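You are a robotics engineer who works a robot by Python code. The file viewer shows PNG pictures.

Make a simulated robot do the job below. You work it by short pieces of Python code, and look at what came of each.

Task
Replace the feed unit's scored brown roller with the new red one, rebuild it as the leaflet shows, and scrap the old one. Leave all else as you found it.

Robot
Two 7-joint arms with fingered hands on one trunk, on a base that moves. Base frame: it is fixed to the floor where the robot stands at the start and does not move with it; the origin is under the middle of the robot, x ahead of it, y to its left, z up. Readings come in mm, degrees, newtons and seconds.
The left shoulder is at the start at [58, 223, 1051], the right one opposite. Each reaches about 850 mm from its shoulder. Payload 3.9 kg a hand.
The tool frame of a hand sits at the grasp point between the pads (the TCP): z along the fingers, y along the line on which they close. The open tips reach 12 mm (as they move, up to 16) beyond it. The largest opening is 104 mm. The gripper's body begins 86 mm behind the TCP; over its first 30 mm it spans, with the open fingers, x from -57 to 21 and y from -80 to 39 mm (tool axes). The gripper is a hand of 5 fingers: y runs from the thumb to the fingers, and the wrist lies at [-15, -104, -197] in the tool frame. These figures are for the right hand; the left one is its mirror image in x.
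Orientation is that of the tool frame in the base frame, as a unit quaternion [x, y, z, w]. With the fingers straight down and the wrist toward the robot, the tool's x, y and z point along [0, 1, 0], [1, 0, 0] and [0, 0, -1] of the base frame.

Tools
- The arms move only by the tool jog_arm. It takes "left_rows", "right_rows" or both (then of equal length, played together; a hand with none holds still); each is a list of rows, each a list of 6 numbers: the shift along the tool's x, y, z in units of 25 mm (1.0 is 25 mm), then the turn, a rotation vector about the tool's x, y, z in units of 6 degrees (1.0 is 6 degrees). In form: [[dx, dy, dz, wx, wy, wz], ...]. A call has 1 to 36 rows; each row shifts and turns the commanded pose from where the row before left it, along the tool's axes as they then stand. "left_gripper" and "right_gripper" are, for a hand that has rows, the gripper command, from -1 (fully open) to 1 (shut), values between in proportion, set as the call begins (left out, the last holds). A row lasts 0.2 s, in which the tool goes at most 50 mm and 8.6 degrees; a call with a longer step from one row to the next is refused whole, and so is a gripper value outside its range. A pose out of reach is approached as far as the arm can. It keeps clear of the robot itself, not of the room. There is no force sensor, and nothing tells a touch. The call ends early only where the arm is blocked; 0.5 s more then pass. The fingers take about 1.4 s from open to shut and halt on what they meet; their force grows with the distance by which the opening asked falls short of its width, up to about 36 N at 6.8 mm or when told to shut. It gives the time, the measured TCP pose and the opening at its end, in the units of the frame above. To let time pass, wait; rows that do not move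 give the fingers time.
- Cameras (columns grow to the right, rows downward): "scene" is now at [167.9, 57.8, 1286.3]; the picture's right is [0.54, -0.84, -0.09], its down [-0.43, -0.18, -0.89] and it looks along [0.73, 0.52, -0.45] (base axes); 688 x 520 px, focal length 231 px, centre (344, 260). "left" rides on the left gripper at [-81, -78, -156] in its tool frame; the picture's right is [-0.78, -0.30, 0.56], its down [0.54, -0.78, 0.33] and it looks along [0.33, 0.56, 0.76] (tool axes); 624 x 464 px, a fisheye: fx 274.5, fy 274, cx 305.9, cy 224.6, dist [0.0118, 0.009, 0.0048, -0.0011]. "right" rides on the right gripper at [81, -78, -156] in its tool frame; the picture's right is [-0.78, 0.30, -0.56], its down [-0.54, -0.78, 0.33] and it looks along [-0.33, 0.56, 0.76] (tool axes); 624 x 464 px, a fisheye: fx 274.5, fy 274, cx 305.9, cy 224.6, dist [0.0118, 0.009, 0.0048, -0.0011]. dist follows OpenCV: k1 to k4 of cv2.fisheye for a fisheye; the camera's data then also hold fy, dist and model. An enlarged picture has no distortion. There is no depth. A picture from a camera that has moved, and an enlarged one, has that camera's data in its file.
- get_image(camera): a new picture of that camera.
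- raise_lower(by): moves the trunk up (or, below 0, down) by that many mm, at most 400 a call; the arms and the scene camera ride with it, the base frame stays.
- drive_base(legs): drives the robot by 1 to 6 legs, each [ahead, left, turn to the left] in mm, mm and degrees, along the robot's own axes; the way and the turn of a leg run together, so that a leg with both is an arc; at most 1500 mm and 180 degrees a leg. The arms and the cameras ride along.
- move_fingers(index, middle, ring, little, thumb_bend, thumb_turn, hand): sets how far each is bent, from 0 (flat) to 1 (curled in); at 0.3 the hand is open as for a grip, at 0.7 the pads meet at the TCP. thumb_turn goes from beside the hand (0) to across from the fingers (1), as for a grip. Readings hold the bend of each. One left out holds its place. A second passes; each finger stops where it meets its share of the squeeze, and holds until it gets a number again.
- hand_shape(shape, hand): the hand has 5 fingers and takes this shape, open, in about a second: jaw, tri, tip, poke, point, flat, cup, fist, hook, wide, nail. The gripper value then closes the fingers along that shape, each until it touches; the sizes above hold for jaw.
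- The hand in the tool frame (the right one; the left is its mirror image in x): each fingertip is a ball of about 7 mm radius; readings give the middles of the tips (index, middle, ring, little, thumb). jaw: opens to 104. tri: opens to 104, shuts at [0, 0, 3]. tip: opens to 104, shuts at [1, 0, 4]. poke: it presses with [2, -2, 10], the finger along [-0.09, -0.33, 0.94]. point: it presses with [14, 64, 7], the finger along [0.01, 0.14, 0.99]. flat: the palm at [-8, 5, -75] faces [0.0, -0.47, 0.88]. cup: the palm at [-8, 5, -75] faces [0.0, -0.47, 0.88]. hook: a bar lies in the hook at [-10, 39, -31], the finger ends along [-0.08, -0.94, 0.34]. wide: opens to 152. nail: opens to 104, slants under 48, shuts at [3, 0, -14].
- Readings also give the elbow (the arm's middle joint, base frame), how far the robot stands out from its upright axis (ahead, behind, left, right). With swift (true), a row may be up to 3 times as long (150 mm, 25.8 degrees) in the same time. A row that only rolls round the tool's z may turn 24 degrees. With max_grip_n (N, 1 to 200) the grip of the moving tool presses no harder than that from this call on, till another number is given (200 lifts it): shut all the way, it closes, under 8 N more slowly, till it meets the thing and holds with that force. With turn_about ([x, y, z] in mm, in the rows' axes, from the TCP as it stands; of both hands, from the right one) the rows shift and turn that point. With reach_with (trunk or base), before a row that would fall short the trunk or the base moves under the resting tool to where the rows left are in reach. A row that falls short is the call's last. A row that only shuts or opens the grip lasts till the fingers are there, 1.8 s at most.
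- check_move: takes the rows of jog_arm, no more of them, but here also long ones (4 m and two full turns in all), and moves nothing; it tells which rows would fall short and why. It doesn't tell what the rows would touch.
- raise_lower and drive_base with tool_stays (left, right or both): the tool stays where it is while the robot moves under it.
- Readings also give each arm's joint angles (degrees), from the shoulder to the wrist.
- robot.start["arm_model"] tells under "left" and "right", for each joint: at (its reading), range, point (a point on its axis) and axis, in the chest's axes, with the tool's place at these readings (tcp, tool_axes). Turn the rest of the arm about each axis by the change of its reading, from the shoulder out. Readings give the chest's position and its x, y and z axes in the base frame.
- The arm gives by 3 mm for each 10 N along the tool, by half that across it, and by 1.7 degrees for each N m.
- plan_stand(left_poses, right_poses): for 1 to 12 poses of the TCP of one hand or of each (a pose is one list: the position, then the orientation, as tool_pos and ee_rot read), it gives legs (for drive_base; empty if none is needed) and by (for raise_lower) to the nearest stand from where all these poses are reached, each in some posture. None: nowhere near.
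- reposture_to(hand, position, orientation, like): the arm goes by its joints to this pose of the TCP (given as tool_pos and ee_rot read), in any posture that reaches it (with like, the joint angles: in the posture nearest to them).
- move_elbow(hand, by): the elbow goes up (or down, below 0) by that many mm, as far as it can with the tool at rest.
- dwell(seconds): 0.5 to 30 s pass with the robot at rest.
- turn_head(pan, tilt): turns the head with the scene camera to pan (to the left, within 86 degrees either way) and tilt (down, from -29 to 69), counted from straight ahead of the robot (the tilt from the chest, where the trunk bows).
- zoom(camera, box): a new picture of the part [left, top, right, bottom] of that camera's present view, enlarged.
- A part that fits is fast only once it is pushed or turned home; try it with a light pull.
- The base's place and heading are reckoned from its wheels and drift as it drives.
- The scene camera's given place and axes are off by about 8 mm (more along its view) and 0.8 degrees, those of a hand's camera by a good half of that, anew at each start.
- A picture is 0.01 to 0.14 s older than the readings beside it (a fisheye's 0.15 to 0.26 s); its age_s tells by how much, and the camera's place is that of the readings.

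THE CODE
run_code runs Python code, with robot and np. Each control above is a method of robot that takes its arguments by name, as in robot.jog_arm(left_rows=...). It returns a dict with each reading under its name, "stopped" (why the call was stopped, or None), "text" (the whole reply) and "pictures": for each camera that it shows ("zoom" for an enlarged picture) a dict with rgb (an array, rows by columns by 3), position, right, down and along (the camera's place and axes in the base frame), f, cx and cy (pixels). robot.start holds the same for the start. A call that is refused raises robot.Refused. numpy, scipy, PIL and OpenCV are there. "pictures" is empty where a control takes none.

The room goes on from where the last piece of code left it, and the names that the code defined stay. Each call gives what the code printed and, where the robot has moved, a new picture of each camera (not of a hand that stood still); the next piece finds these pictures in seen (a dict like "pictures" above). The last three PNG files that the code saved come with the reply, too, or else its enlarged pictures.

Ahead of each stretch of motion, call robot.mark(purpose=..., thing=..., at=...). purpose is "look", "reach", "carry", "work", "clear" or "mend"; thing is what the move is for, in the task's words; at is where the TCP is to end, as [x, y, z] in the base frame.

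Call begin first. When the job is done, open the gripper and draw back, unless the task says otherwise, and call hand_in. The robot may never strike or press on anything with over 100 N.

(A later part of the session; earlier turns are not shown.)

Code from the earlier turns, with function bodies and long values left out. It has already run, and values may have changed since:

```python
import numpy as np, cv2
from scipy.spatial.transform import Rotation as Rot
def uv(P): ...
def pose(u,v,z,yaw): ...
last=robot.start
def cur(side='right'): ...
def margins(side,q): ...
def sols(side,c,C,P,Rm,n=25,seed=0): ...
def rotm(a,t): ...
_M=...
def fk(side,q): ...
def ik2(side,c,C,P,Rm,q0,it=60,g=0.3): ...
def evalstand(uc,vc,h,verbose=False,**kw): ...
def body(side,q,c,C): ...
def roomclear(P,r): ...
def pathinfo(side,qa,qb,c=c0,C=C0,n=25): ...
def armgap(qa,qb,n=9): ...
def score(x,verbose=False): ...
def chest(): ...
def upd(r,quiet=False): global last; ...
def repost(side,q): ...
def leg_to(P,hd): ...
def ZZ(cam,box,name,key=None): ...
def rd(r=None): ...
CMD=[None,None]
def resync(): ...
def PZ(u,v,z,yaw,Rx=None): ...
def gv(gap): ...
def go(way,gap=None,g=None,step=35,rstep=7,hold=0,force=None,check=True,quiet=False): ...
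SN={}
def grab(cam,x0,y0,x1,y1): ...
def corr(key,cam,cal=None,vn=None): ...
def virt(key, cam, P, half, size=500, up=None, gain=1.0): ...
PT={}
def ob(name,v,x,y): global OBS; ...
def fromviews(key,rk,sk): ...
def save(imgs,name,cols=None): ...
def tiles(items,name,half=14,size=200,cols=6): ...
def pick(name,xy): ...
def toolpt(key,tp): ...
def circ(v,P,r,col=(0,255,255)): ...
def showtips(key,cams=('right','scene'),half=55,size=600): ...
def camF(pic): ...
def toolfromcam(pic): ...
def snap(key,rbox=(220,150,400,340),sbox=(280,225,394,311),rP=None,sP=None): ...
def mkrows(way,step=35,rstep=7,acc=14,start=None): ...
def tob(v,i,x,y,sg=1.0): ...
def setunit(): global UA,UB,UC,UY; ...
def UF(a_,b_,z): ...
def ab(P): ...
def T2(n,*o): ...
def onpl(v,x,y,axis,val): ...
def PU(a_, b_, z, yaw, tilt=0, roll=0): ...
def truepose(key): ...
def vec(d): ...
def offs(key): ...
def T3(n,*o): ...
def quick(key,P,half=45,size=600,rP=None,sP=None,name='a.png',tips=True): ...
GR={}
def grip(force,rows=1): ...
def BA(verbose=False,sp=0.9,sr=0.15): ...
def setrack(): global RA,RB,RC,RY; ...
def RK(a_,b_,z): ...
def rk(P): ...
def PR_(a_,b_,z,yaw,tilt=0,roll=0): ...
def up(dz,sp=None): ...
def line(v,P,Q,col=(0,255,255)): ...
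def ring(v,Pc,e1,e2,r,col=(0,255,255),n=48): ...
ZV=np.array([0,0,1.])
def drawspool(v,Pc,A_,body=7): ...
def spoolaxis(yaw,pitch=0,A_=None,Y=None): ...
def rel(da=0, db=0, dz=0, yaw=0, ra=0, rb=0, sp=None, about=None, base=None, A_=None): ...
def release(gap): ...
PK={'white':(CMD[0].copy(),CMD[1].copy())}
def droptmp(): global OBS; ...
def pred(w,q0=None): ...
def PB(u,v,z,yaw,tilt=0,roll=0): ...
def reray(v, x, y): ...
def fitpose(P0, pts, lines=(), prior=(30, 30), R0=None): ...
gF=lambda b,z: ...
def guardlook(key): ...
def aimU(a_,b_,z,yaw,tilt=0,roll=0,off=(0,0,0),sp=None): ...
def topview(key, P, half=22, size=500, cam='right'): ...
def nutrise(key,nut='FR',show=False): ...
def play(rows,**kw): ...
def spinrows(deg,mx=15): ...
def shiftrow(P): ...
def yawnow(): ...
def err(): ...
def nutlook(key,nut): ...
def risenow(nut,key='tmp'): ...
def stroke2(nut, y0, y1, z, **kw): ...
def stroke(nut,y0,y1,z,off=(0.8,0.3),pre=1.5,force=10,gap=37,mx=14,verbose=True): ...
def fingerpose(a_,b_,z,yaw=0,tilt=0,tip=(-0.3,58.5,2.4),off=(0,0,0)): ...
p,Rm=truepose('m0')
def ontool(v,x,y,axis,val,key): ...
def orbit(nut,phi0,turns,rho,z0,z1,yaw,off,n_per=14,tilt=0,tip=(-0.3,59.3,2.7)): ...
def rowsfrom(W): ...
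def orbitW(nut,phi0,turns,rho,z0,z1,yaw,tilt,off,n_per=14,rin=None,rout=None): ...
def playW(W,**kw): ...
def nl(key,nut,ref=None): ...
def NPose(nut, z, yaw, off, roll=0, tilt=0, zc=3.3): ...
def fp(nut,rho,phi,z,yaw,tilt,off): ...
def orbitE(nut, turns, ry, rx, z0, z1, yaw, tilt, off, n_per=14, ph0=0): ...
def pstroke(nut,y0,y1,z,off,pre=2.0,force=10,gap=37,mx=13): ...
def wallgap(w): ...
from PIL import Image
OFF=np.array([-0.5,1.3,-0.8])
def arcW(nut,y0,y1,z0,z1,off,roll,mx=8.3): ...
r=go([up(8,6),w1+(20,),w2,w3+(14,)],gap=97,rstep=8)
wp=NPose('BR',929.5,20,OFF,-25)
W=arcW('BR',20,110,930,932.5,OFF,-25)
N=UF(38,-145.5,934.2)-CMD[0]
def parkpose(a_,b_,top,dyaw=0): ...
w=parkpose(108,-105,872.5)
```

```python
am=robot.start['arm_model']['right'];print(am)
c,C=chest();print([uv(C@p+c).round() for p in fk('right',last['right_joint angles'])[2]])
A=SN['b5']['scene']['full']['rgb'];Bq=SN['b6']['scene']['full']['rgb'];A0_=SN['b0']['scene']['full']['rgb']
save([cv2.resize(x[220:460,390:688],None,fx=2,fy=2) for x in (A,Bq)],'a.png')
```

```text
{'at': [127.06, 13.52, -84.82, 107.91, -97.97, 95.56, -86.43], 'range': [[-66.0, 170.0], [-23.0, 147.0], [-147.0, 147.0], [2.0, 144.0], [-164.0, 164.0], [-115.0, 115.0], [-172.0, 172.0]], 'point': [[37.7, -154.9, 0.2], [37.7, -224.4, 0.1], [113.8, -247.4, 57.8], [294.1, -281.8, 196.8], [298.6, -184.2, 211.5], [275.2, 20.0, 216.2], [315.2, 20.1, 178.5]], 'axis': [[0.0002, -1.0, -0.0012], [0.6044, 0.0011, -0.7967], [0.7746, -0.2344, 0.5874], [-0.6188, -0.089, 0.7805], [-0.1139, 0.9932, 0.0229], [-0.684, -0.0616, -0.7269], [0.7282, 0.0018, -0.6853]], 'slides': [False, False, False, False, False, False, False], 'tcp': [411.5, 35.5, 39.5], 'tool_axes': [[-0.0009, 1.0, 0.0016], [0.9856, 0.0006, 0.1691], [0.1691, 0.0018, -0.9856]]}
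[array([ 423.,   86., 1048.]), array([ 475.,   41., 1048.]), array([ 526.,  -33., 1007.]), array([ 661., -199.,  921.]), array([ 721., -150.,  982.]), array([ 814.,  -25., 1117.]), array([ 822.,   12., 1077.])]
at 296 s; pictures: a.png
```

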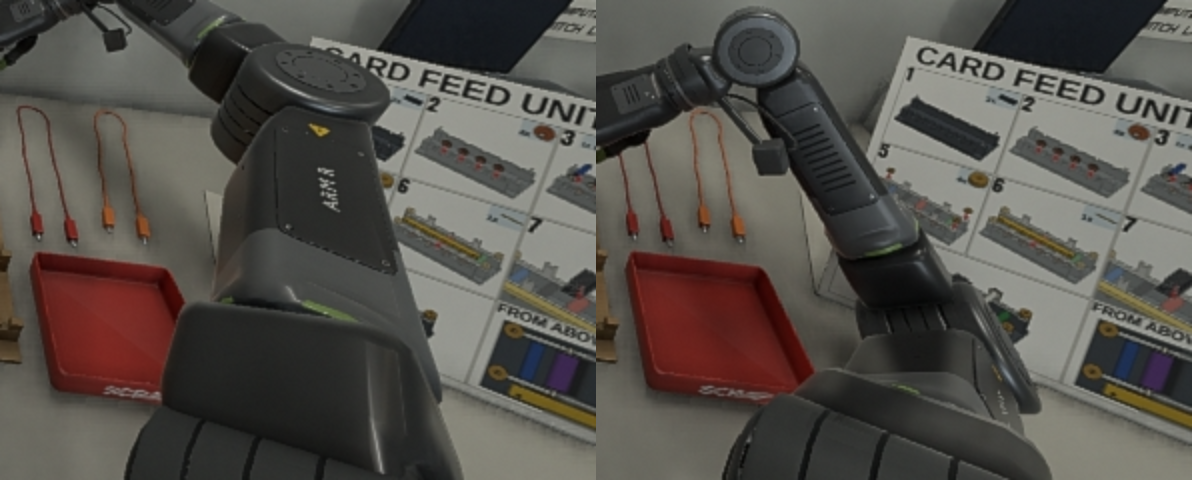

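```python
CMD[0],CMD[1]=cur()
def sim(ws,dz=0,dx=0,q0=None,unbow=0,it=25,show=True):
    c,C=chest();h=np.array([np.cos(np.radians(71.5)),np.sin(np.radians(71.5)),0]);c=c+ZV*dz+h*dx
    C=Rot.from_rotvec(-np.cross(ZV,h)*np.radians(unbow)).as_matrix()@C
    q=np.array(last['right_joint angles'] if q0 is None else q0,float);p0=(CMD[0],CMD[1]);out=[]
    for w in ws:
        rows,poses=mkrows([w],start=p0);ez=9999;em=0
        for p,Rm in poses:
            q,e=ik2('right',c,C,p,Rm,q,it=12);ez=min(ez,(C@fk('right',q)[2][3]+c)[2]);em=max(em,e)
        q,e=ik2('right',c,C,w[0],w[1],q);el=uv(C@fk('right',q)[2][3]+c);p0=(w[0],w[1]);out.append((q,el,min(ez,el[2]),em))
        if show:print('  q',q.round(),'elbow',el.round(),'min z',round(min(ez,el[2])),'err',round(em,1))
    return out
Rh=GR['BR'][1]
T=[(RK(108,-105,870),Rh),NPose('BL',930,30,OFF,-35),NPose('BL',930,110,OFF,-35),(RK(108,-25,870),NPose('BL',930,110,OFF,-35)[1]),PU(0,0,900,88),PZ(705,-35,875,88) if False else PB(705,-35,875,88),PR_(0,-80,879,90),GR['purple'],PK['purple'],PK['white'],PK['head'],NPose('FL',927,84,OFF),NPose('FL',927,0,OFF),PK['FR']]
for dz,dx,ub in ((0,0,0),(100,-15,4),(160,-25,7)):
    print(dz);sim(T,dz,dx,unbow=ub)
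```

```text
0
  q [-25.  53.  62. 127.  93. -83. -59.] elbow [ 620. -209.  892.] min z 891 err 0.0
  q [-64. 147.  56.  40.  71. -68.  28.] elbow [ 780.  142. 1115.] min z 896 err 55.8
  q [-64. 127.  67.  49. 132. -47. -87.] elbow [ 799.   35. 1100.] min z 1100 err 31.1
  q [-16.  57.  45. 134.  77. -71. -49.] elbow [ 651. -187.  890.] min z 890 err 0.0
  q [-57. 117.  56.  48. 138. -68. -61.] elbow [ 792.  -27. 1103.] min z 897 err 0.0
  q [ -41.   35.   91.  130.  111. -104.  -43.] elbow [ 501. -243.  886.] min z 884 err 0.0
  q [-27.  58.  63. 139.  98. -87. -15.] elbow [ 634. -213.  913.] min z 887 err 0.0
  q [-63. 130.  70.  34. 132. -74. -57.] elbow [ 798.   47. 1107.] min z 918 err 0.0
  q [-27. 118.  33. 127.  92. -35.  19.] elbow [ 764.  -61. 1167.] min z 1110 err 0.0
  q [  8.  93.   8. 135.  91. -55.   9.] elbow [ 737. -157. 1065.] min z 1056 err 0.0
  q [-26. 120.  32. 128.  64. -63.  89.] elbow [ 762.  -55. 1176.] min z 1076 err 0.0
  q [-61. 132.  63.  47. 131. -61. -42.] elbow [ 796.   56. 1117.] min z 1117 err 0.0
  q [-45. 144.  35.  67.  92. -63.  78.] elbow [ 765.  100. 1191.] min z 1119 err 0.0
  q [-27.  59.  62. 125.  98. -88. -28.] elbow [ 639. -212.  917.] min z 905 err 0.0
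100
  q [-27.  45.  46. 122.  82. -74. -69.] elbow [ 577. -209.  954.] min z 954 err 0.0
  q [ 80.  21. -38.  28.  -0. -70.  13.] elbow [ 743.  191. 1082.] min z 955 err 0.0
  q [ 70.  42. -30.  42.  75. -61. -90.] elbow [ 778.   70. 1058.] min z 1034 err 0.0
  q [ 31. 103. -59. 128.  35. -12.   1.] elbow [ 700. -193. 1207.] min z 1026 err 0.0
  q [-66. 129.  18.  42.   5.  57.  95.] elbow [ 790.   24. 1201.] min z 1201 err 0.0
  q [ 38. 134. -93. 128.  -2.  28.  57.] elbow [ 580. -220. 1330.] min z 1209 err 0.0
  q [  8. 124. -48. 136.   2.   6.  78.] elbow [ 683. -148. 1321.] min z 1321 err 0.0
  q [-66. 139.  20.  30.   7.  62. 103.] elbow [ 784.   80. 1212.] min z 1210 err 39.1
  q [-40. 139.  12. 123.  24.  -8.  88.] elbow [ 752.   36. 1311.] min z 1212 err 0.0
  q [-25. 123.  -2. 131.  50. -10.  49.] elbow [ 744.  -67. 1295.] min z 1295 err 0.0
  q [-48. 126.  28. 124.  45. -55. 105.] elbow [ 775.  -11. 1254.] min z 1230 err 0.0
  q [-66. 135.  50.  44. 149. -50. -54.] elbow [ 786.   65. 1215.] min z 1206 err 67.3
  q [-62. 146.  36.  64.  86. -55.  85.] elbow [ 770.  115. 1240.] min z 1212 err 58.5
  q [ 57. 110. -79. 121. 119. -32. -50.] elbow [ 659. -228. 1210.] min z 1191 err 0.0
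160
  q [-28.  41.  37. 116.  77. -67. -76.] elbow [ 559. -207. 1000.] min z 997 err 0.0
  q [ 75.  16. -24.  17. -15. -60.  15.] elbow [ 720.  204. 1131.] min z 996 err 6.7
  q [170.  61.   7.   2.  -1. 115.  -6.] elbow [ 687. -154. 1370.] min z 1157 err 1368.3
  q [ 165.  -23.  -99.    2. -107.  103. -172.] elbow [ 409.  188. 1492.] min z 1378 err 1138.9
  q [ 170.  -23.  -76.    2.  -82.  115. -172.] elbow [ 388.  162. 1501.] min z 1400 err 1016.4
  q [ 120.  -23.  -99.    2. -103.   63. -172.] elbow [ 520.  316. 1345.] min z 1345 err 945.6
  q [ 125.  -23.  -68.    2.  -71.   79. -172.] elbow [ 508.  301. 1378.] min z 1330 err 897.5
  q [ 114.  -23. -105.    2. -106.   83. -172.] elbow [ 528.  325. 1318.] min z 1303 err 850.1
  q [ 136.  -23.  -73.    2.  -75.  115. -172.] elbow [ 487.  277. 1418.] min z 1204 err 717.3
  q [ 113.  -23.  -66.    2.  -68.   89. -172.] elbow [ 528.  323. 1323.] min z 1225 err 636.8
  q [  79.  -23.  -78.    2.  -80.   57. -172.] elbow [ 536.  335. 1150.] min z 1138 err 689.5
  q [ 102.  -23.  -74.    2.  -76.   79. -172.] elbow [ 538.  337. 1265.] min z 1192 err 723.4
  q [ 117.  -23.  -70.    2.  -72.   96. -172.] elbow [ 522.  317. 1341.] min z 1187 err 719.0
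  q [ 117.  -23.  -66.    2.  -68.   84. -172.] elbow [ 522.  317. 1342.] min z 1159 err 784.6
at 296 s; pictures: none, as the robot has not moved
```

```python
print(robot.check_move(right_rows=[[0,0,1,0,0,0]]))
def circle(w,dz=0,dx=0,unbow=0,n=60,seed=0):
    c,C=chest();h=np.array([np.cos(np.radians(71.5)),np.sin(np.radians(71.5)),0]);c=c+ZV*dz+h*dx
    C=Rot.from_rotvec(-np.cross(ZV,h)*np.radians(unbow)).as_matrix()@C
    rng=_M['right']['rng'];rs=np.random.RandomState(seed);S=[]
    for k in range(n):
        q0=np.array([rs.uniform(-60,140),rs.uniform(0,140),rs.uniform(-100,100),90,rs.uniform(0,140),rs.uniform(-100,-20),rs.uniform(-90,90)])
        q,e=ik2('right',c,C,w[0],w[1],q0,it=40,g=0)
        if e<0.5 and q[5]<0:S.append((uv(C@fk('right',q)[2][3]+c),q))
    S.sort(key=lambda s:(s[1][1]>90 and s[1][0]<20,s[0][2]));return S
for e,q in circle(T[0],n=80):print(e.round(),q.round())
```

```text
{'stopped': None, 'text': 'every row is in reach\nright fingertips at the last pose, as now bent (base frame): [[749.0, 431.0, 904.0], [747.0, 407.0, 966.0], [756.0, 412.0, 979.0], [764.0, 417.0, 989.0], [771.0, 405.0, 907.0]]', 'every row is in reach': '', 'right fingertips at the last pose, as now bent (base frame)': [[749.0, 431.0, 904.0], [747.0, 407.0, 966.0], [756.0, 412.0, 979.0], [764.0, 417.0, 989.0], [771.0, 405.0, 907.0]], 'pictures': {}}
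[646. -81. 796.] [  11.   37.   54.  127.   79. -115.  -61.]
[646. -81. 796.] [  11.   37.   54.  127.   79. -115.  -61.]
[646. -81. 796.] [  11.   37.   54.  127.   79. -115.  -61.]
[646. -81. 796.] [  11.   37.   54.  127.   79. -115.  -61.]
[646. -81. 796.] [  11.   37.   54.  127.   79. -115.  -61.]
[646. -81. 796.] [  11.   37.   54.  127.   79. -115.  -61.]
[646. -81. 796.] [  11.   37.   54.  127.   79. -115.  -61.]
[646. -81. 796.] [  11.   37.   54.  127.   79. -115.  -61.]
[646. -81. 796.] [  11.   37.   54.  127.   79. -115.  -61.]
[646. -82. 796.] [  11.   37.   54.  127.   79. -115.  -61.]
[646. -82. 796.] [  11.   37.   54.  127.   79. -115.  -61.]
[646. -82. 796.] [  11.   37.   54.  127.   79. -115.  -61.]
[646. -82. 796.] [  11.   37.   54.  127.   79. -115.  -61.]
[646. -83. 796.] [  11.   37.   54.  127.   79. -115.  -61.]
[646. -84. 797.] [  11.   37.   54.  127.   79. -114.  -61.]
[645. -84. 797.] [  11.   37.   54.  127.   79. -114.  -61.]
[645. -86. 797.] [  10.   37.   54.  127.   79. -114.  -61.]
[645. -88. 798.] [  10.   38.   54.  127.   79. -114.  -61.]
[645. -89. 798.] [  10.   38.   54.  127.   79. -113.  -61.]
[ 642. -100.  803.] [   7.   39.   54.  127.   81. -111.  -60.]
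[ 642. -104.  805.] [   7.   40.   54.  127.   81. -110.  -60.]
[ 628. -173.  851.] [ 169.  132. -122.  127.   88.  -94.  -58.]
[ 627. -174.  852.] [-11.  48.  58. 127.  88. -94. -58.]
[ 627. -176.  854.] [-12.  49.  58. 127.  89. -93. -58.]
[ 625. -184.  862.] [-15.  50.  59. 127.  90. -91. -58.]
[ 625. -186.  863.] [-15.  50.  59. 127.  90. -90. -58.]
[ 625. -188.  866.] [-16.  50.  59. 127.  90. -90. -58.]
[ 623. -195.  874.] [-19.  51.  60. 127.  91. -88. -58.]
[ 623. -197.  876.] [-20.  51.  60. 127.  91. -87. -58.]
[ 623. -197.  876.] [-20.  51.  60. 127.  91. -87. -58.]
[ 622. -199.  878.] [-20.  52.  60. 127.  91. -86. -58.]
[ 620. -208.  890.] [-24.  53.  62. 127.  93. -83. -59.]
[ 618. -218.  905.] [ 151.  125. -116.  127.   94.  -80.  -59.]
[ 616. -227.  921.] [-35.  56.  66. 127.  96. -76. -59.]
[ 615. -232.  929.] [ 143.  123. -112.  127.   97.  -75.  -59.]
[ 614. -234.  934.] [-39.  57.  69. 127.  97. -74. -59.]
[ 613. -241.  950.] [-45.  58.  71. 127.  99. -70. -60.]
[ 613. -241.  951.] [ 135.  122. -108.  127.   99.  -70.  -60.]
[ 612. -244.  958.] [ 133.  121. -107.  127.   99.  -69.  -60.]
[ 611. -247.  966.] [-50.  59.  74. 127. 100. -67. -61.]
[ 611. -248.  970.] [-52.  59.  75. 127. 101. -66. -61.]
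[ 610. -251.  982.] [-56.  60.  78. 127. 102. -64. -61.]
[ 609. -256. 1004.] [-64.  60.  82. 127. 104. -59. -62.]
[ 608. -258. 1017.] [111. 119. -95. 127. 106. -57. -63.]
[ 608. -258. 1019.] [110. 119. -95. 127. 106. -57. -63.]
[ 607. -260. 1038.] [103. 119. -91. 127. 108. -53. -64.]
[ 607. -260. 1047.] [100. 119. -89. 127. 109. -51. -65.]
[ 607. -259. 1066.] [ 93. 119. -84. 127. 112. -48. -67.]
[ 607. -259. 1075.] [ 89. 120. -83. 127. 113. -46. -68.]
[ 607. -254. 1109.] [ 77. 121. -76. 127. 119. -40. -72.]
[ 607. -253. 1112.] [ 76. 121. -75. 127. 120. -40. -73.]
[ 607. -251. 1122.] [ 73. 121. -73. 127. 122. -38. -74.]
[ 703.  263. 1128.] [ 114.    1.   97.  127.  -79. -115.  169.]
[ 703.  263. 1128.] [ 114.    1.   97.  127.  -79. -115.  169.]
[ 608. -240. 1154.] [ 62. 123. -68. 127. 130. -33. -81.]
[ 608. -240. 1154.] [ 62. 123. -68. 127. 130. -33. -81.]
[ 608. -240. 1155.] [ 62. 123. -68. 127. 130. -33. -81.]
[ 609. -237. 1160.] [ 60. 124. -67. 127. 132. -32. -83.]
[ 609. -234. 1168.] [ 57. 124. -66. 127. 135. -31. -85.]
[ 609. -233. 1169.] [ 57. 125. -65. 127. 135. -30. -85.]
[ 609. -233. 1169.] [ 57. 125. -65. 127. 135. -30. -85.]
[ 609. -233. 1170.] [ 57. 125. -65. 127. 135. -30. -85.]
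[ 610. -226. 1184.] [ 52. 126. -63. 127. 141. -28. -90.]
[ 615. -197. 1226.] [  39.  130.  -59.  127.  163.  -23. -110.]
at 296 s; pictures: scene
```

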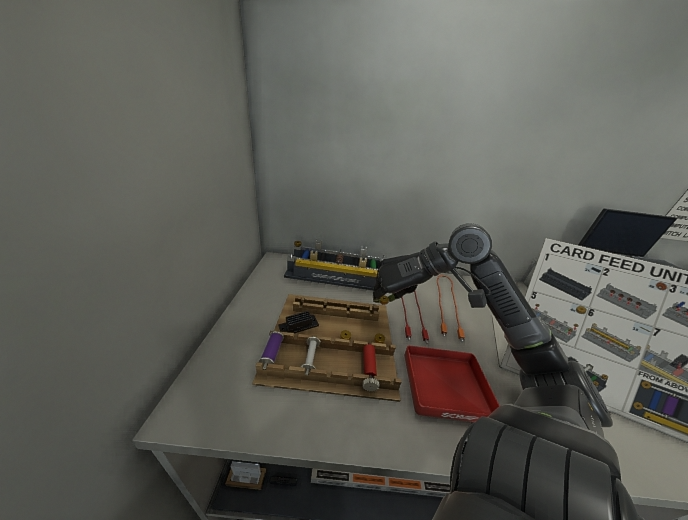

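```python
N=UF(38,-145.5,934.2)-NPose('BR',934.5,110,OFF,-25)[0]
def parkpose(a_,b_,top,dyaw=0):
    Rz=Rot.from_rotvec(ZV*np.radians(dyaw)).as_matrix();return (RK(a_,b_,top)-Rz@N,Rz@Rh)
c,C=chest();q0=np.array(last['right_joint angles'])
def jpath(q1):
    for f in np.linspace(0,1,9):
        q=q0+(q1-q0)*f;p,Rm,pts,_=fk('right',q);print('   tcp',uv(C@p+c).round(),'tilt',np.degrees(np.arccos(-(C@Rm)[2,2])).round(),'elbow',uv(C@pts[3]+c).round(),'wrist',uv(C@pts[5]+c).round())
for top in (935,):
  w=parkpose(115,-105,top)
  for qs in ([93,119,-84,127,112,-48,-67],[60,115,-60,125,120,-40,-80]):
    q1,e=ik2('right',c,C,w[0],w[1],qs,g=0);print(q1.round(),e);jpath(q1)
    print('equil',ik2('right',c,C,*parkpose(108,-105,870),q1,it=150)[0].round())
```

```text
[ 95. 118. -72. 124. 116. -60. -62.] 2.4545439245150803e-13
   tcp [851.  95. 932.] tilt 26.0 elbow [ 661. -199.  921.] wrist [ 814.  -25. 1117.]
   tcp [836. 164. 948.] tilt 28.0 elbow [ 701. -172.  942.] wrist [ 815.   36. 1131.]
   tcp [819. 207. 962.] tilt 30.0 elbow [ 728. -155.  976.] wrist [ 805.   82. 1148.]
   tcp [808. 226. 971.] tilt 31.0 elbow [ 740. -151. 1016.] wrist [ 793.  110. 1162.]
   tcp [807. 224. 975.] tilt 32.0 elbow [ 736. -158. 1054.] wrist [ 786.  117. 1170.]
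   tcp [814. 203. 974.] tilt 32.0 elbow [ 718. -177. 1083.] wrist [ 786.  104. 1173.]
   tcp [825. 171. 969.] tilt 31.0 elbow [ 689. -203. 1096.] wrist [ 790.   73. 1168.]
   tcp [832. 133. 957.] tilt 28.0 elbow [ 653. -232. 1091.] wrist [ 794.   29. 1152.]
   tcp [831. 102. 936.] tilt 25.0 elbow [ 615. -256. 1065.] wrist [ 795.  -19. 1121.]
equil [ 86. 120. -81. 127. 115. -45. -69.]
[ 65. 125. -57. 124. 133. -45. -75.] 3.5209563212599516e-13
   tcp [851.  95. 932.] tilt 26.0 elbow [ 661. -199.  921.] wrist [ 814.  -25. 1117.]
   tcp [832. 166. 946.] tilt 28.0 elbow [ 699. -178.  948.] wrist [ 815.   37. 1128.]
   tcp [809. 212. 954.] tilt 29.0 elbow [ 725. -163.  986.] wrist [ 807.   85. 1139.]
   tcp [791. 234. 956.] tilt 28.0 elbow [ 736. -158. 1029.] wrist [ 798.  115. 1145.]
   tcp [784. 236. 953.] tilt 28.0 elbow [ 733. -161. 1072.] wrist [ 792.  126. 1148.]
   tcp [789. 221. 949.] tilt 27.0 elbow [ 715. -174. 1110.] wrist [ 792.  117. 1147.]
   tcp [802. 191. 945.] tilt 26.0 elbow [ 685. -195. 1139.] wrist [ 796.   87. 1143.]
   tcp [818. 150. 942.] tilt 25.0 elbow [ 645. -219. 1154.] wrist [ 799.   41. 1136.]
   tcp [831. 102. 936.] tilt 25.0 elbow [ 597. -245. 1154.] wrist [ 795.  -19. 1121.]
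equil [ 86. 120. -80. 127. 115. -44. -69.]
at 296 s; pictures: none, as the robot has not moved
```

```python
s=SN['b6']['scene']['full']
def rayp(s,x,y):
    d=np.array(s['along'])+np.array(s['right'])*(x-s['cx'])/s['f']+np.array(s['down'])*(y-s['cy'])/s['f'];return np.array(s['position']),d/np.linalg.norm(d)
o,d=rayp(s,545,238)
for t in range(500,800,40):print(t,uv(o+d*t).round())
for px in ((499,366),(688,447),(492,316),(688,262)):
    o,d=rayp(s,*px);print(px,uv(o+d*(851-o[2])/d[2]).round())
z=robot.zoom(camera='scene',box=[470,220,688,440])['pictures']['zoom'];Image.fromarray((255*(z['rgb']/255.)**0.75).astype(np.uint8)).save('s.png')
```

```text
500 [ 779. -120. 1158.]
540 [ 807. -147. 1148.]
580 [ 836. -173. 1139.]
620 [ 865. -199. 1129.]
660 [ 893. -225. 1119.]
700 [ 922. -252. 1110.]
740 [ 951. -278. 1100.]
780 [ 979. -304. 1091.]
(499, 366) [ 767. -182.  851.]
(688, 447) [ 641. -466.  851.]
(492, 316) [ 938. -255.  851.]
(688, 262) [ 1615. -1721.   851.]
at 296 s; pictures: s.png
```

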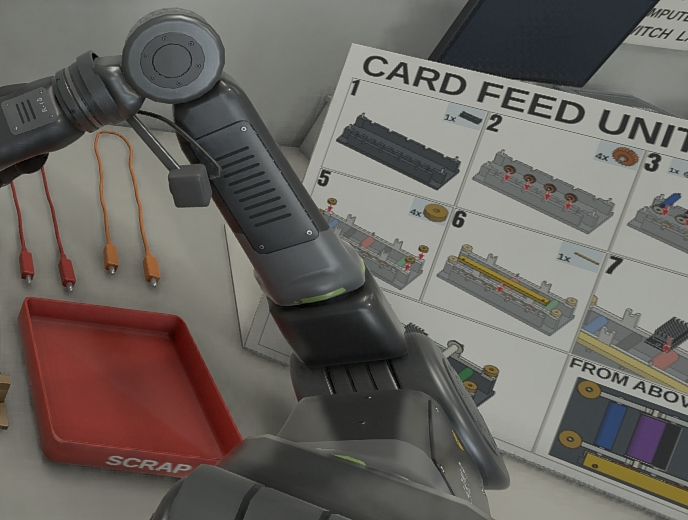

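```python
w=parkpose(110,-105,930)
q1,e=ik2('right',c,C,w[0],w[1],[86,120,-76,125,118,-52,-66],g=0);print(q1.round(),uv(C@fk('right',q1)[2][3]+c))
robot.mark(purpose='mend',thing='back right thumb nut',at=list(w[0]))
r=upd(robot.reposture_to(hand='right',position=[float(x) for x in w[0]],orientation=[float(x) for x in Rot.from_matrix(w[1]).as_quat()],like=[float(x) for x in q1]))
rd();print(r['text'][-200:]);p,Rm=cur();print(vec(p-w[0]),np.degrees(Rot.from_matrix(Rm@w[1].T).as_rotvec()))
```

```text
[ 88. 119. -69. 125. 119. -55. -64.] [ 606.9 -257.8 1083.6]
Traceback (most recent call last):
  File "code126", line 4, in <module>
    r=upd(robot.reposture_to(hand='right',position=[float(x) for x in w[0]],orientation=[float(x) for x in Rot.from_matrix(w[1]).as_quat()],like=[float(x) for x in q1]))
          ~~~~~~~~~~~~~~~~~~^^^^^^^^^^^^^^^^^^^^^^^^^^^^^^^^^^^^^^^^^^^^^^^^^^^^^^^^^^^^^^^^^^^^^^^^^^^^^^^^^^^^^^^^^^^^^^^^^^^^^^^^^^^^^^^^^^^^^^^^^^^^^^^^^^^^^^^^^^^^
Refused: it found no way there; nothing moved
at 296 s; pictures: scene
```

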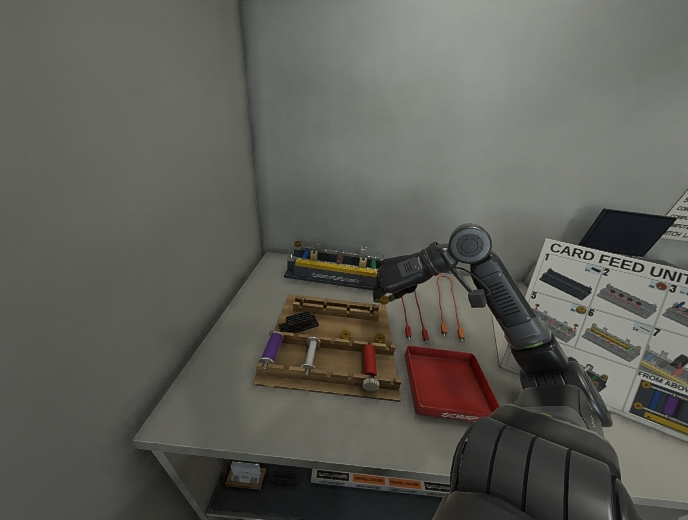

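```python
robot.mark(purpose='mend',thing='back right thumb nut',at=list(cur()[0]))
r=upd(robot.move_elbow(hand='right',by=70));rd()
CMD[0],CMD[1]=cur()
c,C=chest();q0=np.array(last['right_joint angles'])
q1,e=ik2('right',c,C,w[0],w[1],[86,120,-76,125,118,-52,-66],g=0);jpath(q1)
```

```text
t 297.3 uvz [849.9  96.2 930.9] gap 21.1 q [-50.  65.  84. 120. 106. -75. -60.] elbow [ 641. -231.  989.]
 bend [0.63, 1.0, 1.0, 1.0, 0.62, 1.0] tips [[1.7, 16.2, 3.4], [-8.6, -2.3, -58.8], [-25.1, -3.3, -66.3], [-36.3, -5.7, -71.0], [0.7, -17.8, 2.8]]
   tcp [849.  95. 931.] tilt 26.0 elbow [ 638. -237.  985.] wrist [ 812.  -25. 1116.]
   tcp [827. 167. 929.] tilt 26.0 elbow [ 680. -205.  980.] wrist [ 816.   33. 1108.]
   tcp [804. 217. 936.] tilt 27.0 elbow [ 713. -178.  997.] wrist [ 810.   84. 1115.]
   tcp [788. 242. 942.] tilt 27.0 elbow [ 731. -162. 1029.] wrist [ 798.  116. 1127.]
   tcp [786. 242. 947.] tilt 28.0 elbow [ 732. -161. 1066.] wrist [ 789.  127. 1139.]
   tcp [797. 221. 951.] tilt 28.0 elbow [ 716. -175. 1098.] wrist [ 787.  116. 1148.]
   tcp [813. 184. 952.] tilt 29.0 elbow [ 687. -200. 1116.] wrist [ 789.   83. 1151.]
   tcp [824. 140. 948.] tilt 28.0 elbow [ 648. -231. 1113.] wrist [ 792.   35. 1142.]
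   tcp [826. 102. 931.] tilt 25.0 elbow [ 607. -258. 1084.] wrist [ 790.  -19. 1116.]
at 297 s; pictures: scene
```

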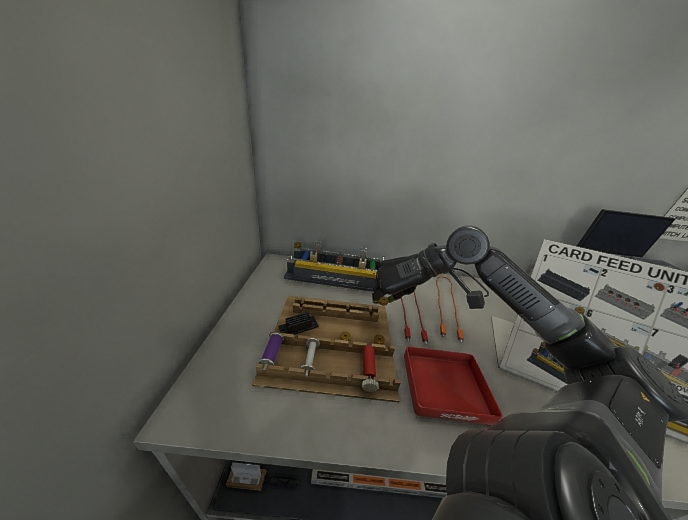

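```python
def repose(w,q1):
    try:
        r=upd(robot.reposture_to(hand='right',position=[float(x) for x in w[0]],orientation=[float(x) for x in Rot.from_matrix(w[1]).as_quat()],like=[float(x) for x in q1]))
    except robot.Refused as ex:
        print('refused',ex);return False
    rd();p,Rm=cur();print(vec(p-w[0]),np.degrees(Rot.from_matrix(Rm@w[1].T).as_rotvec()));CMD[0],CMD[1]=w[0].copy(),w[1].copy();return True
robot.mark(purpose='mend',thing='back right thumb nut',at=list(w[0]))
for top in (930,960,1000):
    w=parkpose(110,-105,top);q1,e=ik2('right',c,C,w[0],w[1],[86,120,-76,125,118,-52,-66],g=0)
    if repose(w,q1):break
```

```text
refused it found no way there; nothing moved
refused it found no way there; nothing moved
refused it found no way there; nothing moved
at 297 s; pictures: scene
```

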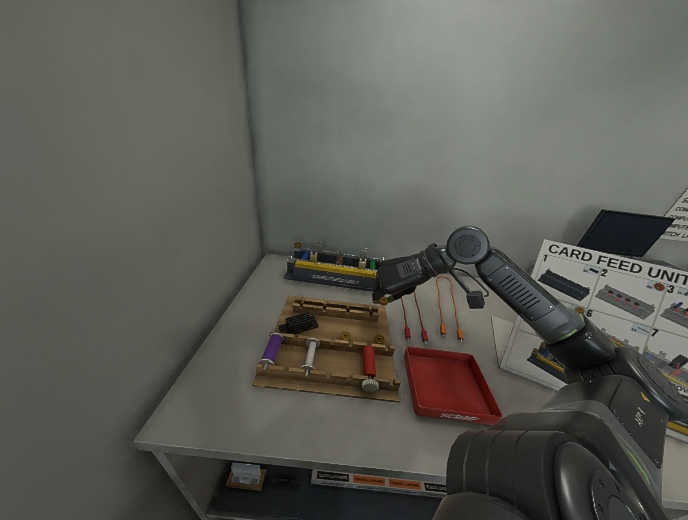

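```python
robot.mark(purpose='mend',thing='back right thumb nut',at=list(cur()[0]))
r=upd(robot.raise_lower(by=90,tool_stays='right'));rd();print(r['text'])
CMD[0],CMD[1]=cur()
sim([parkpose(108,-105,870)]+T[1:])
```

```text
t 299.5 uvz [851.1  96.5 930.3] gap 21.1 q [-57.  66.  65. 117.  99. -58. -66.] elbow [ 626. -254. 1079.]
 bend [0.63, 1.0, 1.0, 1.0, 0.62, 1.0] tips [[1.7, 16.2, 3.4], [-8.6, -2.3, -58.8], [-25.1, -3.3, -66.3], [-36.3, -5.7, -71.0], [0.7, -17.8, 2.8]]
t: 299.5
left_tool_pos: [-54.7, 283.1, 540.8]
left_ee_rot: [-0.337, 0.81, -0.452, 0.161]
left_finger_gap: 103.7
left_shape: jaw
left_bend: [0.3, 0.3, 0.3, 0.3, 0.3, 0.97]
left_fingertips: [[-5.8, 58.2, 2.9], [10.8, 59.2, 2.8], [28.6, 59.9, -0.2], [43.2, 56.6, -18.4], [0.2, -59.3, 2.5]]
left_joint angles: [-49.8, 21.1, 4.7, 102.1, 40.5, -63.0, 52.0]
left_elbow: [-198.4, 149.5, 943.7]
right_tool_pos: [750.8, 412.2, 930.3]
right_ee_rot: [-0.334, 0.916, 0.071, 0.211]
right_finger_gap: 21.1
right_shape: tip
right_bend: [0.63, 1.0, 1.0, 1.0, 0.62, 1.0]
right_fingertips: [[1.7, 16.2, 3.4], [-8.6, -2.3, -58.8], [-25.1, -3.3, -66.3], [-36.3, -5.7, -71.0], [0.7, -17.8, 2.8]]
right_joint angles: [-57.0, 66.0, 65.3, 117.2, 99.2, -58.0, -66.0]
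right_elbow: [675.9, 2.7, 1079.1]
trunk travel left (down, up): [-263.0, 129.0]
robot x, y, heading: [194.7, 236.0, 71.5]
stands out: [376.0, 390.0, 403.0, 594.0]
chest position: [189.4, 222.5, 1147.5]
chest axes: [[0.3151, 0.9472, -0.0589], [-0.9489, 0.3157, 0.0011], [0.0196, 0.0556, 0.9983]]
head pan, tilt: [-46.9, 24.0]
  q [-26.  47.  44. 121.  81. -74. -67.] elbow [ 583. -217.  953.] min z 953 err 0.0
  q [ 83.  16. -36.  16.  -4. -64.  12.] elbow [ 722.  202. 1104.] min z 955 err 6.9
  q [ 73.  36. -25.  31.  70. -62. -96.] elbow [ 765.   90. 1069.] min z 1033 err 1.2
  q [ 22. 102. -49. 125.  44. -13.  -6.] elbow [ 697. -198. 1198.] min z 1008 err 0.0
  q [-66. 127.  39.  36. 164. -60. -77.] elbow [ 777.    0. 1203.] min z 1179 err 87.1
  q [-45.  30.  71. 128.  94. -94. -53.] elbow [ 460. -251.  955.] min z 955 err 60.6
  q [-29.  51.  40. 134.  81. -78. -24.] elbow [ 594. -225.  972.] min z 952 err 0.0
  q [ 89.  35. -31.   7.  67. -79. -70.] elbow [ 770.  105. 1142.] min z 976 err 1.9
  q [ 170.   45.  -48.    2.   47. -101. -172.] elbow [ 651.  -97. 1382.] min z 1326 err 1326.7
  q [170. -23. -32.   2.  75. 115. 109.] elbow [ 384.  145. 1439.] min z 1209 err 1259.9
  q [170. -23.  -1.   2.  98.  97. 172.] elbow [ 390.  137. 1443.] min z 1440 err 1151.4
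  q [170. -11. -12.   2.  82. 108. 172.] elbow [ 441.   99. 1462.] min z 1448 err 1138.2
  q [170.  32.   5.   2.  95. 111. 172.] elbow [ 618.  -67. 1417.] min z 1408 err 1113.8
  q [170.  31.  -2.   2.  86. 115. 172.] elbow [ 613.  -61. 1422.] min z 1404 err 821.9
at 299 s; pictures: scene, left
```

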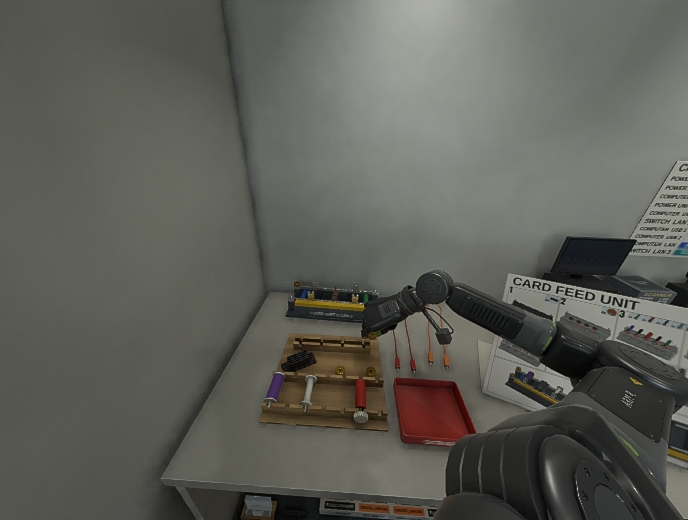

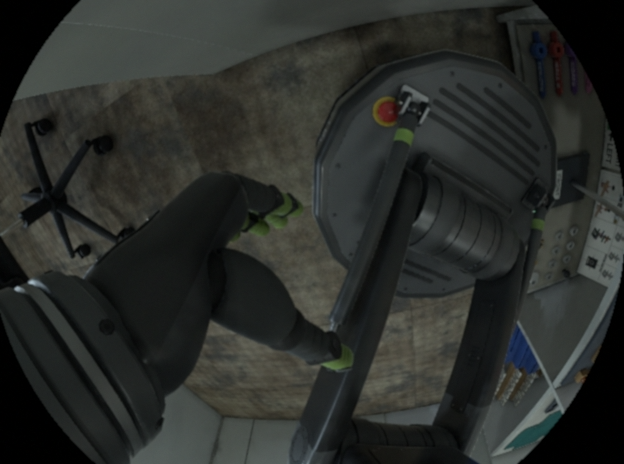

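```python
_go0=go
def elbowpath(way,**kw):
    c,C=chest();q=np.array(last['right_joint angles'],float);rows,poses=mkrows(way,kw.get('step',35),kw.get('rstep',7));E=[]
    for p,Rm in poses:
        q,e=ik2('right',c,C,p,Rm,q,it=14);E.append(np.r_[uv(C@fk('right',q)[2][3]+c),e,q])
    return np.array(E)
def go(way,emin=938,**kw):
    if way:
        E=elbowpath(way,**kw);k=E[:,2].argmin();lf=((E[:,0]-767)*-0.914+(E[:,1]+182)*0.405+(E[:,2]-851)*0.62)*0.85
        lf=np.where((E[:,0]-767)*0.405+(E[:,1]+182)*0.914>70,999,lf)
        if not kw.get('quiet'):print('elbow low',E[k,:3].round(),'leaflet',lf.min().round(),'end q',E[-1,4:].round(),'ikerr',E[:,3].max().round(1))
        if (E[k,2]<emin and E[k,0]>490) or lf.min()<85:print('ELBOW TOO CLOSE, not moved');return None
    return _go0(way,**kw)
robot.mark(purpose='carry',thing='back right thumb nut',at=list(parkpose(108,-105,869.6)[0]))
go([parkpose(108,-105,905),parkpose(108,-105,873.5)+(10,)],hold=2)
quick('b7',RK(108,-105,865),35)
```

```text
elbow low [ 585. -220.  958.] leaflet 184.0 end q [-27.  48.  44. 121.  82. -73. -67.] ikerr 0.0
t 301.2 uvz [823.8 100.2 875.1] gap 21.1 q [-46.  58.  50. 121.  90. -57. -66.] elbow [ 600. -250. 1031.]
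 bend [0.63, 1.0, 1.0, 1.0, 0.62, 1.0] tips [[1.7, 16.2, 3.4], [-8.6, -2.3, -58.8], [-25.1, -3.3, -66.3], [-36.3, -5.7, -71.0], [0.7, -17.8, 2.8]]
 err uvz [0.13, -1.58, 0.81] rot(u,v,z) [0.06, -0.01, -0.42]
b7 rest pose [823.3 100.4 874. ] minus aim [-0.35, -1.36, -0.31] [0.16, 0.07, -0.39]
at 301 s; pictures: scene, right, a.png
```

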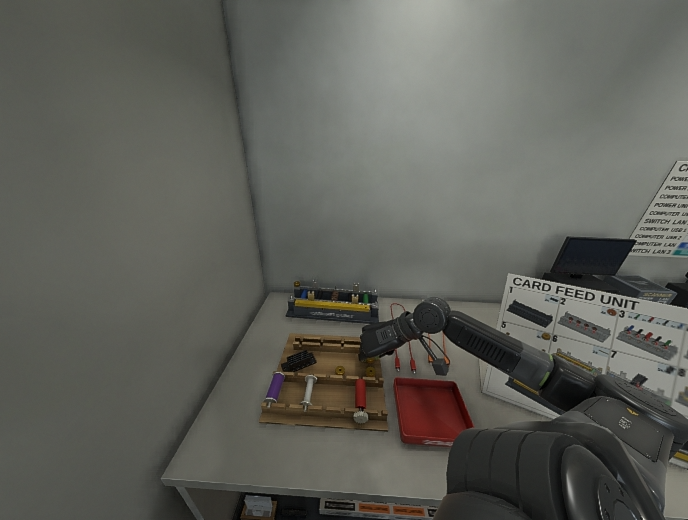

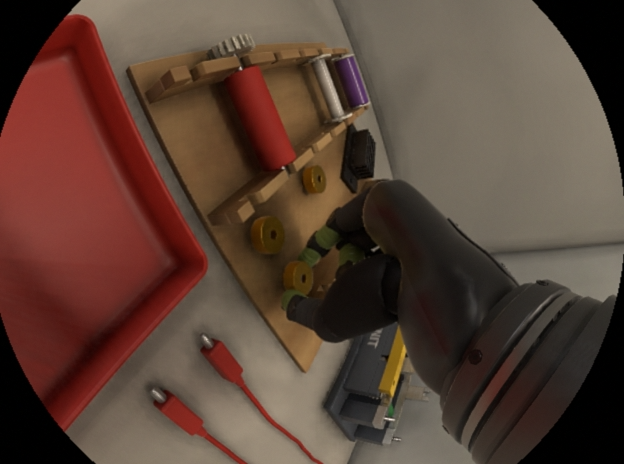

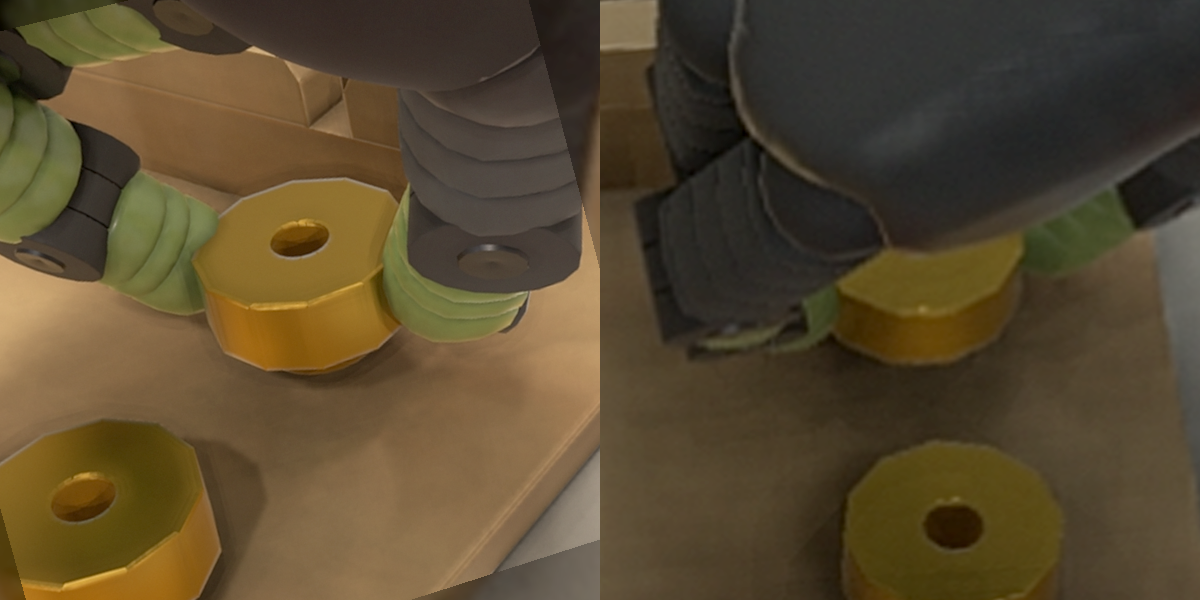

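```python
go([parkpose(108,-105,868.2)+(4,)],quiet=True);print(err())
PK['BR']=(CMD[0].copy(),CMD[1].copy())
robot.mark(purpose='clear',thing='back right thumb nut',at=list(up(60)[0]))
release(38)
snap('b8',rbox=None,sbox=None,rP=[RK(108,-105,865)],sP=[RK(108,-105,865)])
v=virt('b8','right',RK(108,-105,865),35,600);save([v,virt('b7','right',RK(108,-105,865),35,600)],'a.png')
for y in (30,50,80,110):
    w=NPose('BL',927,y,OFF,-35);print(y,wallgap(w))
for dz,dx,ub in ((0,0,0),(-45,15,-3),(-90,31,-6)):
    print(dz);sim([up(70),NPose('BL',975,60,OFF,-33),NPose('BL',927,30,OFF,-35),NPose('BL',927,110,OFF,-35),fp('BL',14,15,924,15,6,OFF),NPose('BL',927,110,OFF,-35)],dz,dx,unbow=ub)
```

```text
[-1.3 -1.8  0.8]
t 303.7 uvz [822.2 100.6 870.1] gap 39.9 q [-46.  58.  49. 121.  89. -56. -66.] elbow [ 600. -253. 1029.]
 bend [0.55, 0.93, 0.96, 0.97, 0.54, 1.0] tips [[-0.4, 26.3, 3.8], [-8.6, -4.4, -48.3], [-24.6, -5.7, -56.7], [-36.1, -9.1, -62.8], [-0.7, -26.7, 3.3]]
b8 rest pose [822.4 102.7 870.2] minus aim [-1.32, 0.91, 1.2] [0.15, 0.0, -0.4]
30 6.7
50 8.6
80 16.6
110 32.6
0
  q [-25.  54.  51. 123.  87. -80. -60.] elbow [ 612. -218.  978.] min z 978 err 0.0
  q [ 76.  34. -41.  47.  28. -64. -16.] elbow [ 762.  107. 1077.] min z 983 err 0.0
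  q [ 88.  13. -44.   2.   3. -57.  13.] elbow [ 708.  223. 1131.] min z 1077 err 7.4
  q [ 73.  37. -28.  31.  72. -61. -96.] elbow [ 765.   88. 1070.] min z 1041 err 1.6
  q [ 78.  32. -41.  38.  33. -76.  32.] elbow [ 760.  120. 1087.] min z 1050 err 0.0
  q [ 74.  38. -32.  31.  76. -60. -96.] elbow [ 767.   85. 1073.] min z 1060 err 0.0
-45
  q [-24.  57.  60. 125.  93. -84. -56.] elbow [ 632. -213.  952.] min z 952 err 0.0
  q [-58. 143.  40.  53.  91. -40.   4.] elbow [ 767.   97. 1202.] min z 957 err 0.0
  q [-66. 147.  45.  35.  80. -60.  31.] elbow [ 768.  126. 1171.] min z 1171 err 110.3
  q [-66. 132.  57.  43. 148. -41. -98.] elbow [ 786.   45. 1158.] min z 1156 err 97.4
  q [-62. 144.  43.  46. 105. -56.  44.] elbow [ 771.  105. 1184.] min z 1156 err 52.0
  q [-66. 132.  57.  43. 148. -41. -98.] elbow [ 786.   45. 1158.] min z 1156 err 57.6
-90
  q [-23.  61.  70. 125. 100. -89. -52.] elbow [ 653. -207.  928.] min z 926 err 0.0
  q [-48. 142.  39.  57.  92. -44.   2.] elbow [ 772.   89. 1181.] min z 934 err 0.0
  q [-66. 147.  57.  40.  70. -68.  28.] elbow [ 779.  142. 1113.] min z 1113 err 54.6
  q [-66. 128.  68.  48. 132. -46. -88.] elbow [ 799.   36. 1100.] min z 1100 err 33.8
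  q [-52. 142.  41.  50. 105. -59.  45.] elbow [ 776.   98. 1166.] min z 1102 err 0.0
  q [-66. 128.  68.  48. 132. -46. -88.] elbow [ 799.   36. 1100.] min z 1100 err 0.0
at 304 s; pictures: scene, right, a.png
```

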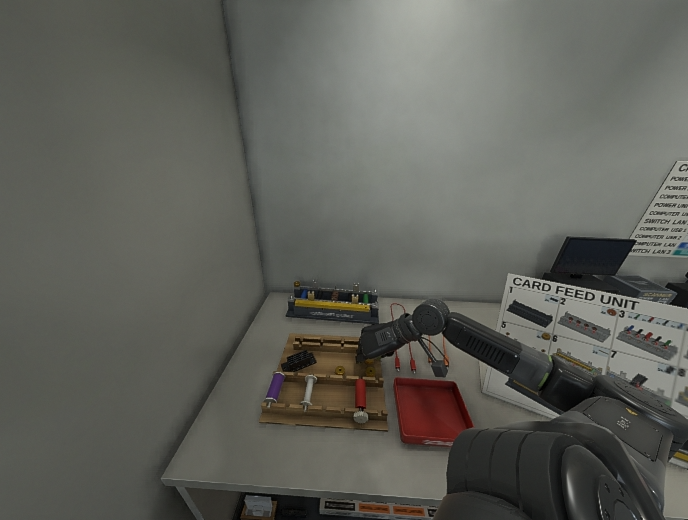

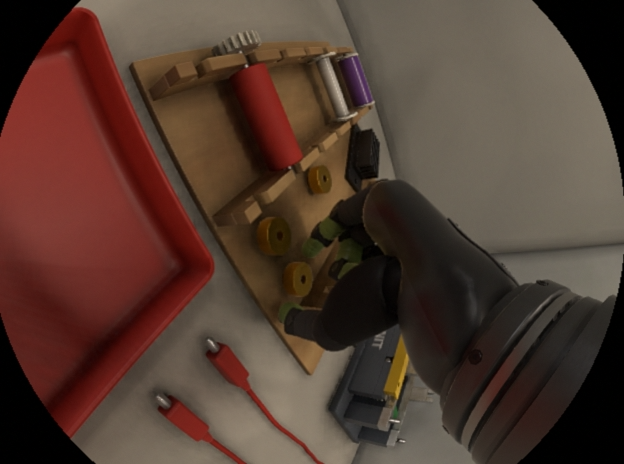

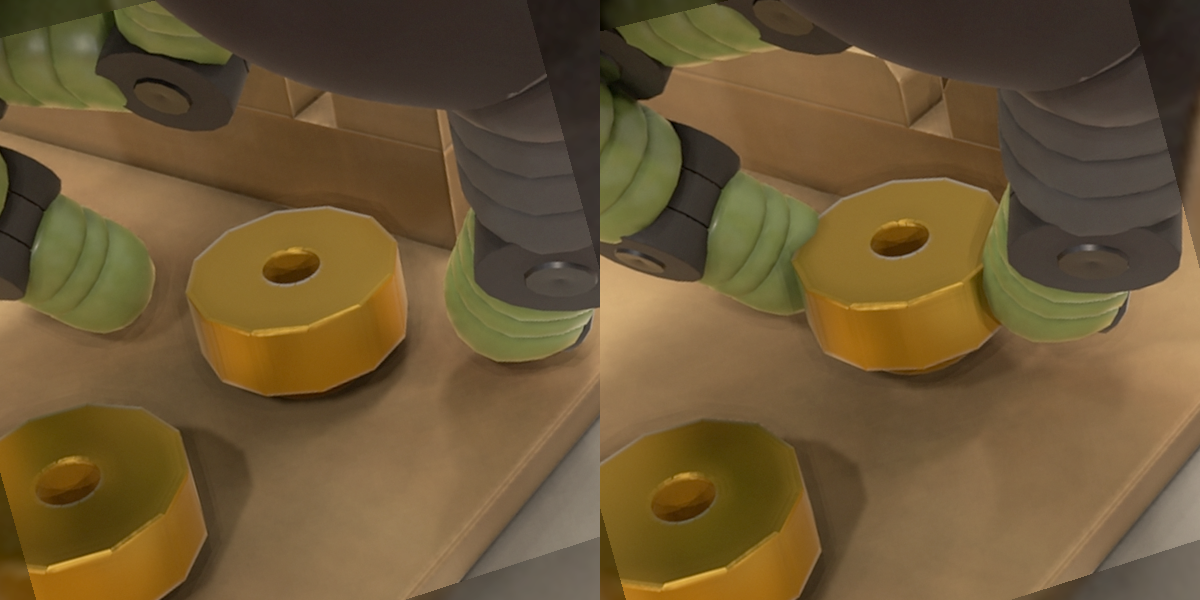

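```python
wh=NPose('BL',975,45,(0,0,0),-35);print(wallgap(wh))
robot.mark(purpose='reach',thing='back left thumb nut',at=list(NPose('BL',927,30,(0,0,0),-35)[0]))
wm=NPose('BL',985,70,(70,80,0),-30)
r=go([up(15,8),up(70),wm,NPose('BL',975,45,(12,0,0),-35)],step=42,rstep=8)
```

```text
8.6
elbow low [ 597. -227.  977.] leaflet 148.0 end q [ 78.  29. -44.  44.  15. -71.   1.] ikerr 0.0
t 309.0 uvz [1088.3  362.   973.6] gap 39.9 q [ 75.  28. -35.  46.   9. -73.  -3.] elbow [ 752.  147. 1067.]
 bend [0.55, 0.93, 0.95, 0.96, 0.54, 1.0] tips [[-0.4, 26.3, 3.8], [-8.8, -3.8, -47.2], [-24.9, -6.7, -55.0], [-35.5, -9.8, -61.3], [-0.7, -26.7, 3.3]]
 err uvz [2.39, 0.11, -0.8] rot(u,v,z) [-0.35, -0.03, -0.23]
at 309 s; pictures: scene, right
```

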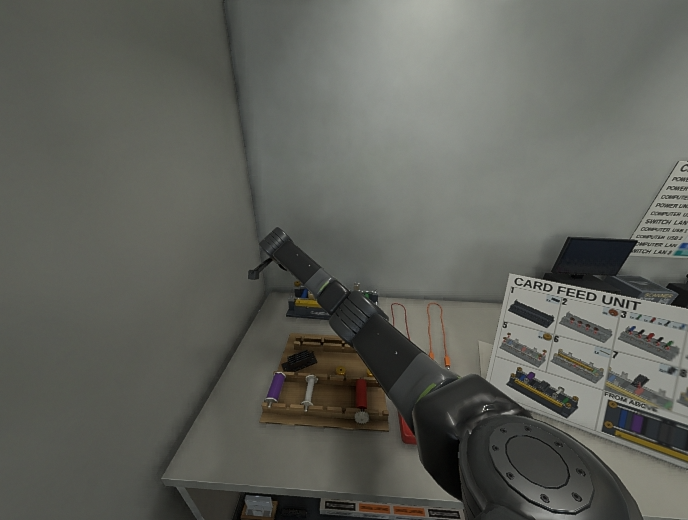

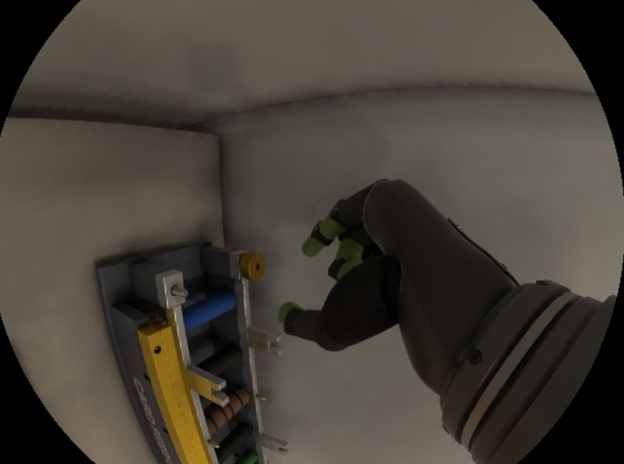

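```python
r=upd(robot.raise_lower(by=-90,tool_stays='right'));rd();print(last['chest position'],last['trunk travel left (down, up)'])
CMD[0],CMD[1]=cur()
go([NPose('BL',946,34,(3,0,0),-35)],hold=2,step=20,rstep=5)
snap('c0',rbox=None,sbox=None,rP=[PT[n] for n in ('nutBL','pinF','pinB','rBL','rFL','wL')],sP=[PT['nutBL'],PT['pinB']])
save([virt('c0','right',PT['nutBL'],45,600),virt('c0','scene',PT['nutBL'],45,600)],'a.png')
tiles([(n,'c0','right') for n in ('nutBL','pinF','pinB','rBL','rFL','wL','tF','tT')],'b.png',cols=8,size=170)
```

```text
t 311.2 uvz [1087.2  360.8  974.8] gap 39.9 q [ 87.  31. -33.  56.  11. -86.  -8.] elbow [781. 156. 999.]
 bend [0.55, 0.93, 0.95, 0.96, 0.54, 1.0] tips [[-0.4, 26.3, 3.8], [-8.8, -3.8, -47.2], [-24.9, -6.7, -55.0], [-35.5, -9.8, -61.3], [-0.7, -26.7, 3.3]]
[199.3, 255.0, 1055.6] [-173.0, 219.0]
elbow low [ 779.  157. 1003.] leaflet 999.0 end q [ 89.  27. -37.  45.   6. -85.   3.] ikerr 0.0
t 312.9 uvz [1093.9  361.5  944.9] gap 39.9 q [ 88.  27. -35.  47.   4. -85.   2.] elbow [ 773.  178. 1001.]
 bend [0.55, 0.93, 0.95, 0.96, 0.54, 1.0] tips [[-0.4, 26.3, 3.8], [-8.8, -3.8, -47.2], [-24.9, -6.7, -55.0], [-35.5, -9.8, -61.3], [-0.7, -26.7, 3.3]]
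 err uvz [-1.29, -0.24, -0.5] rot(u,v,z) [0.32, 0.15, 0.29]
c0 rest pose [1094.7  361.7  943.4] minus aim [-0.41, 0.02, -1.98] [0.38, 0.0, 0.08]
at 313 s; pictures: scene, right, left, a.png, b.png
```

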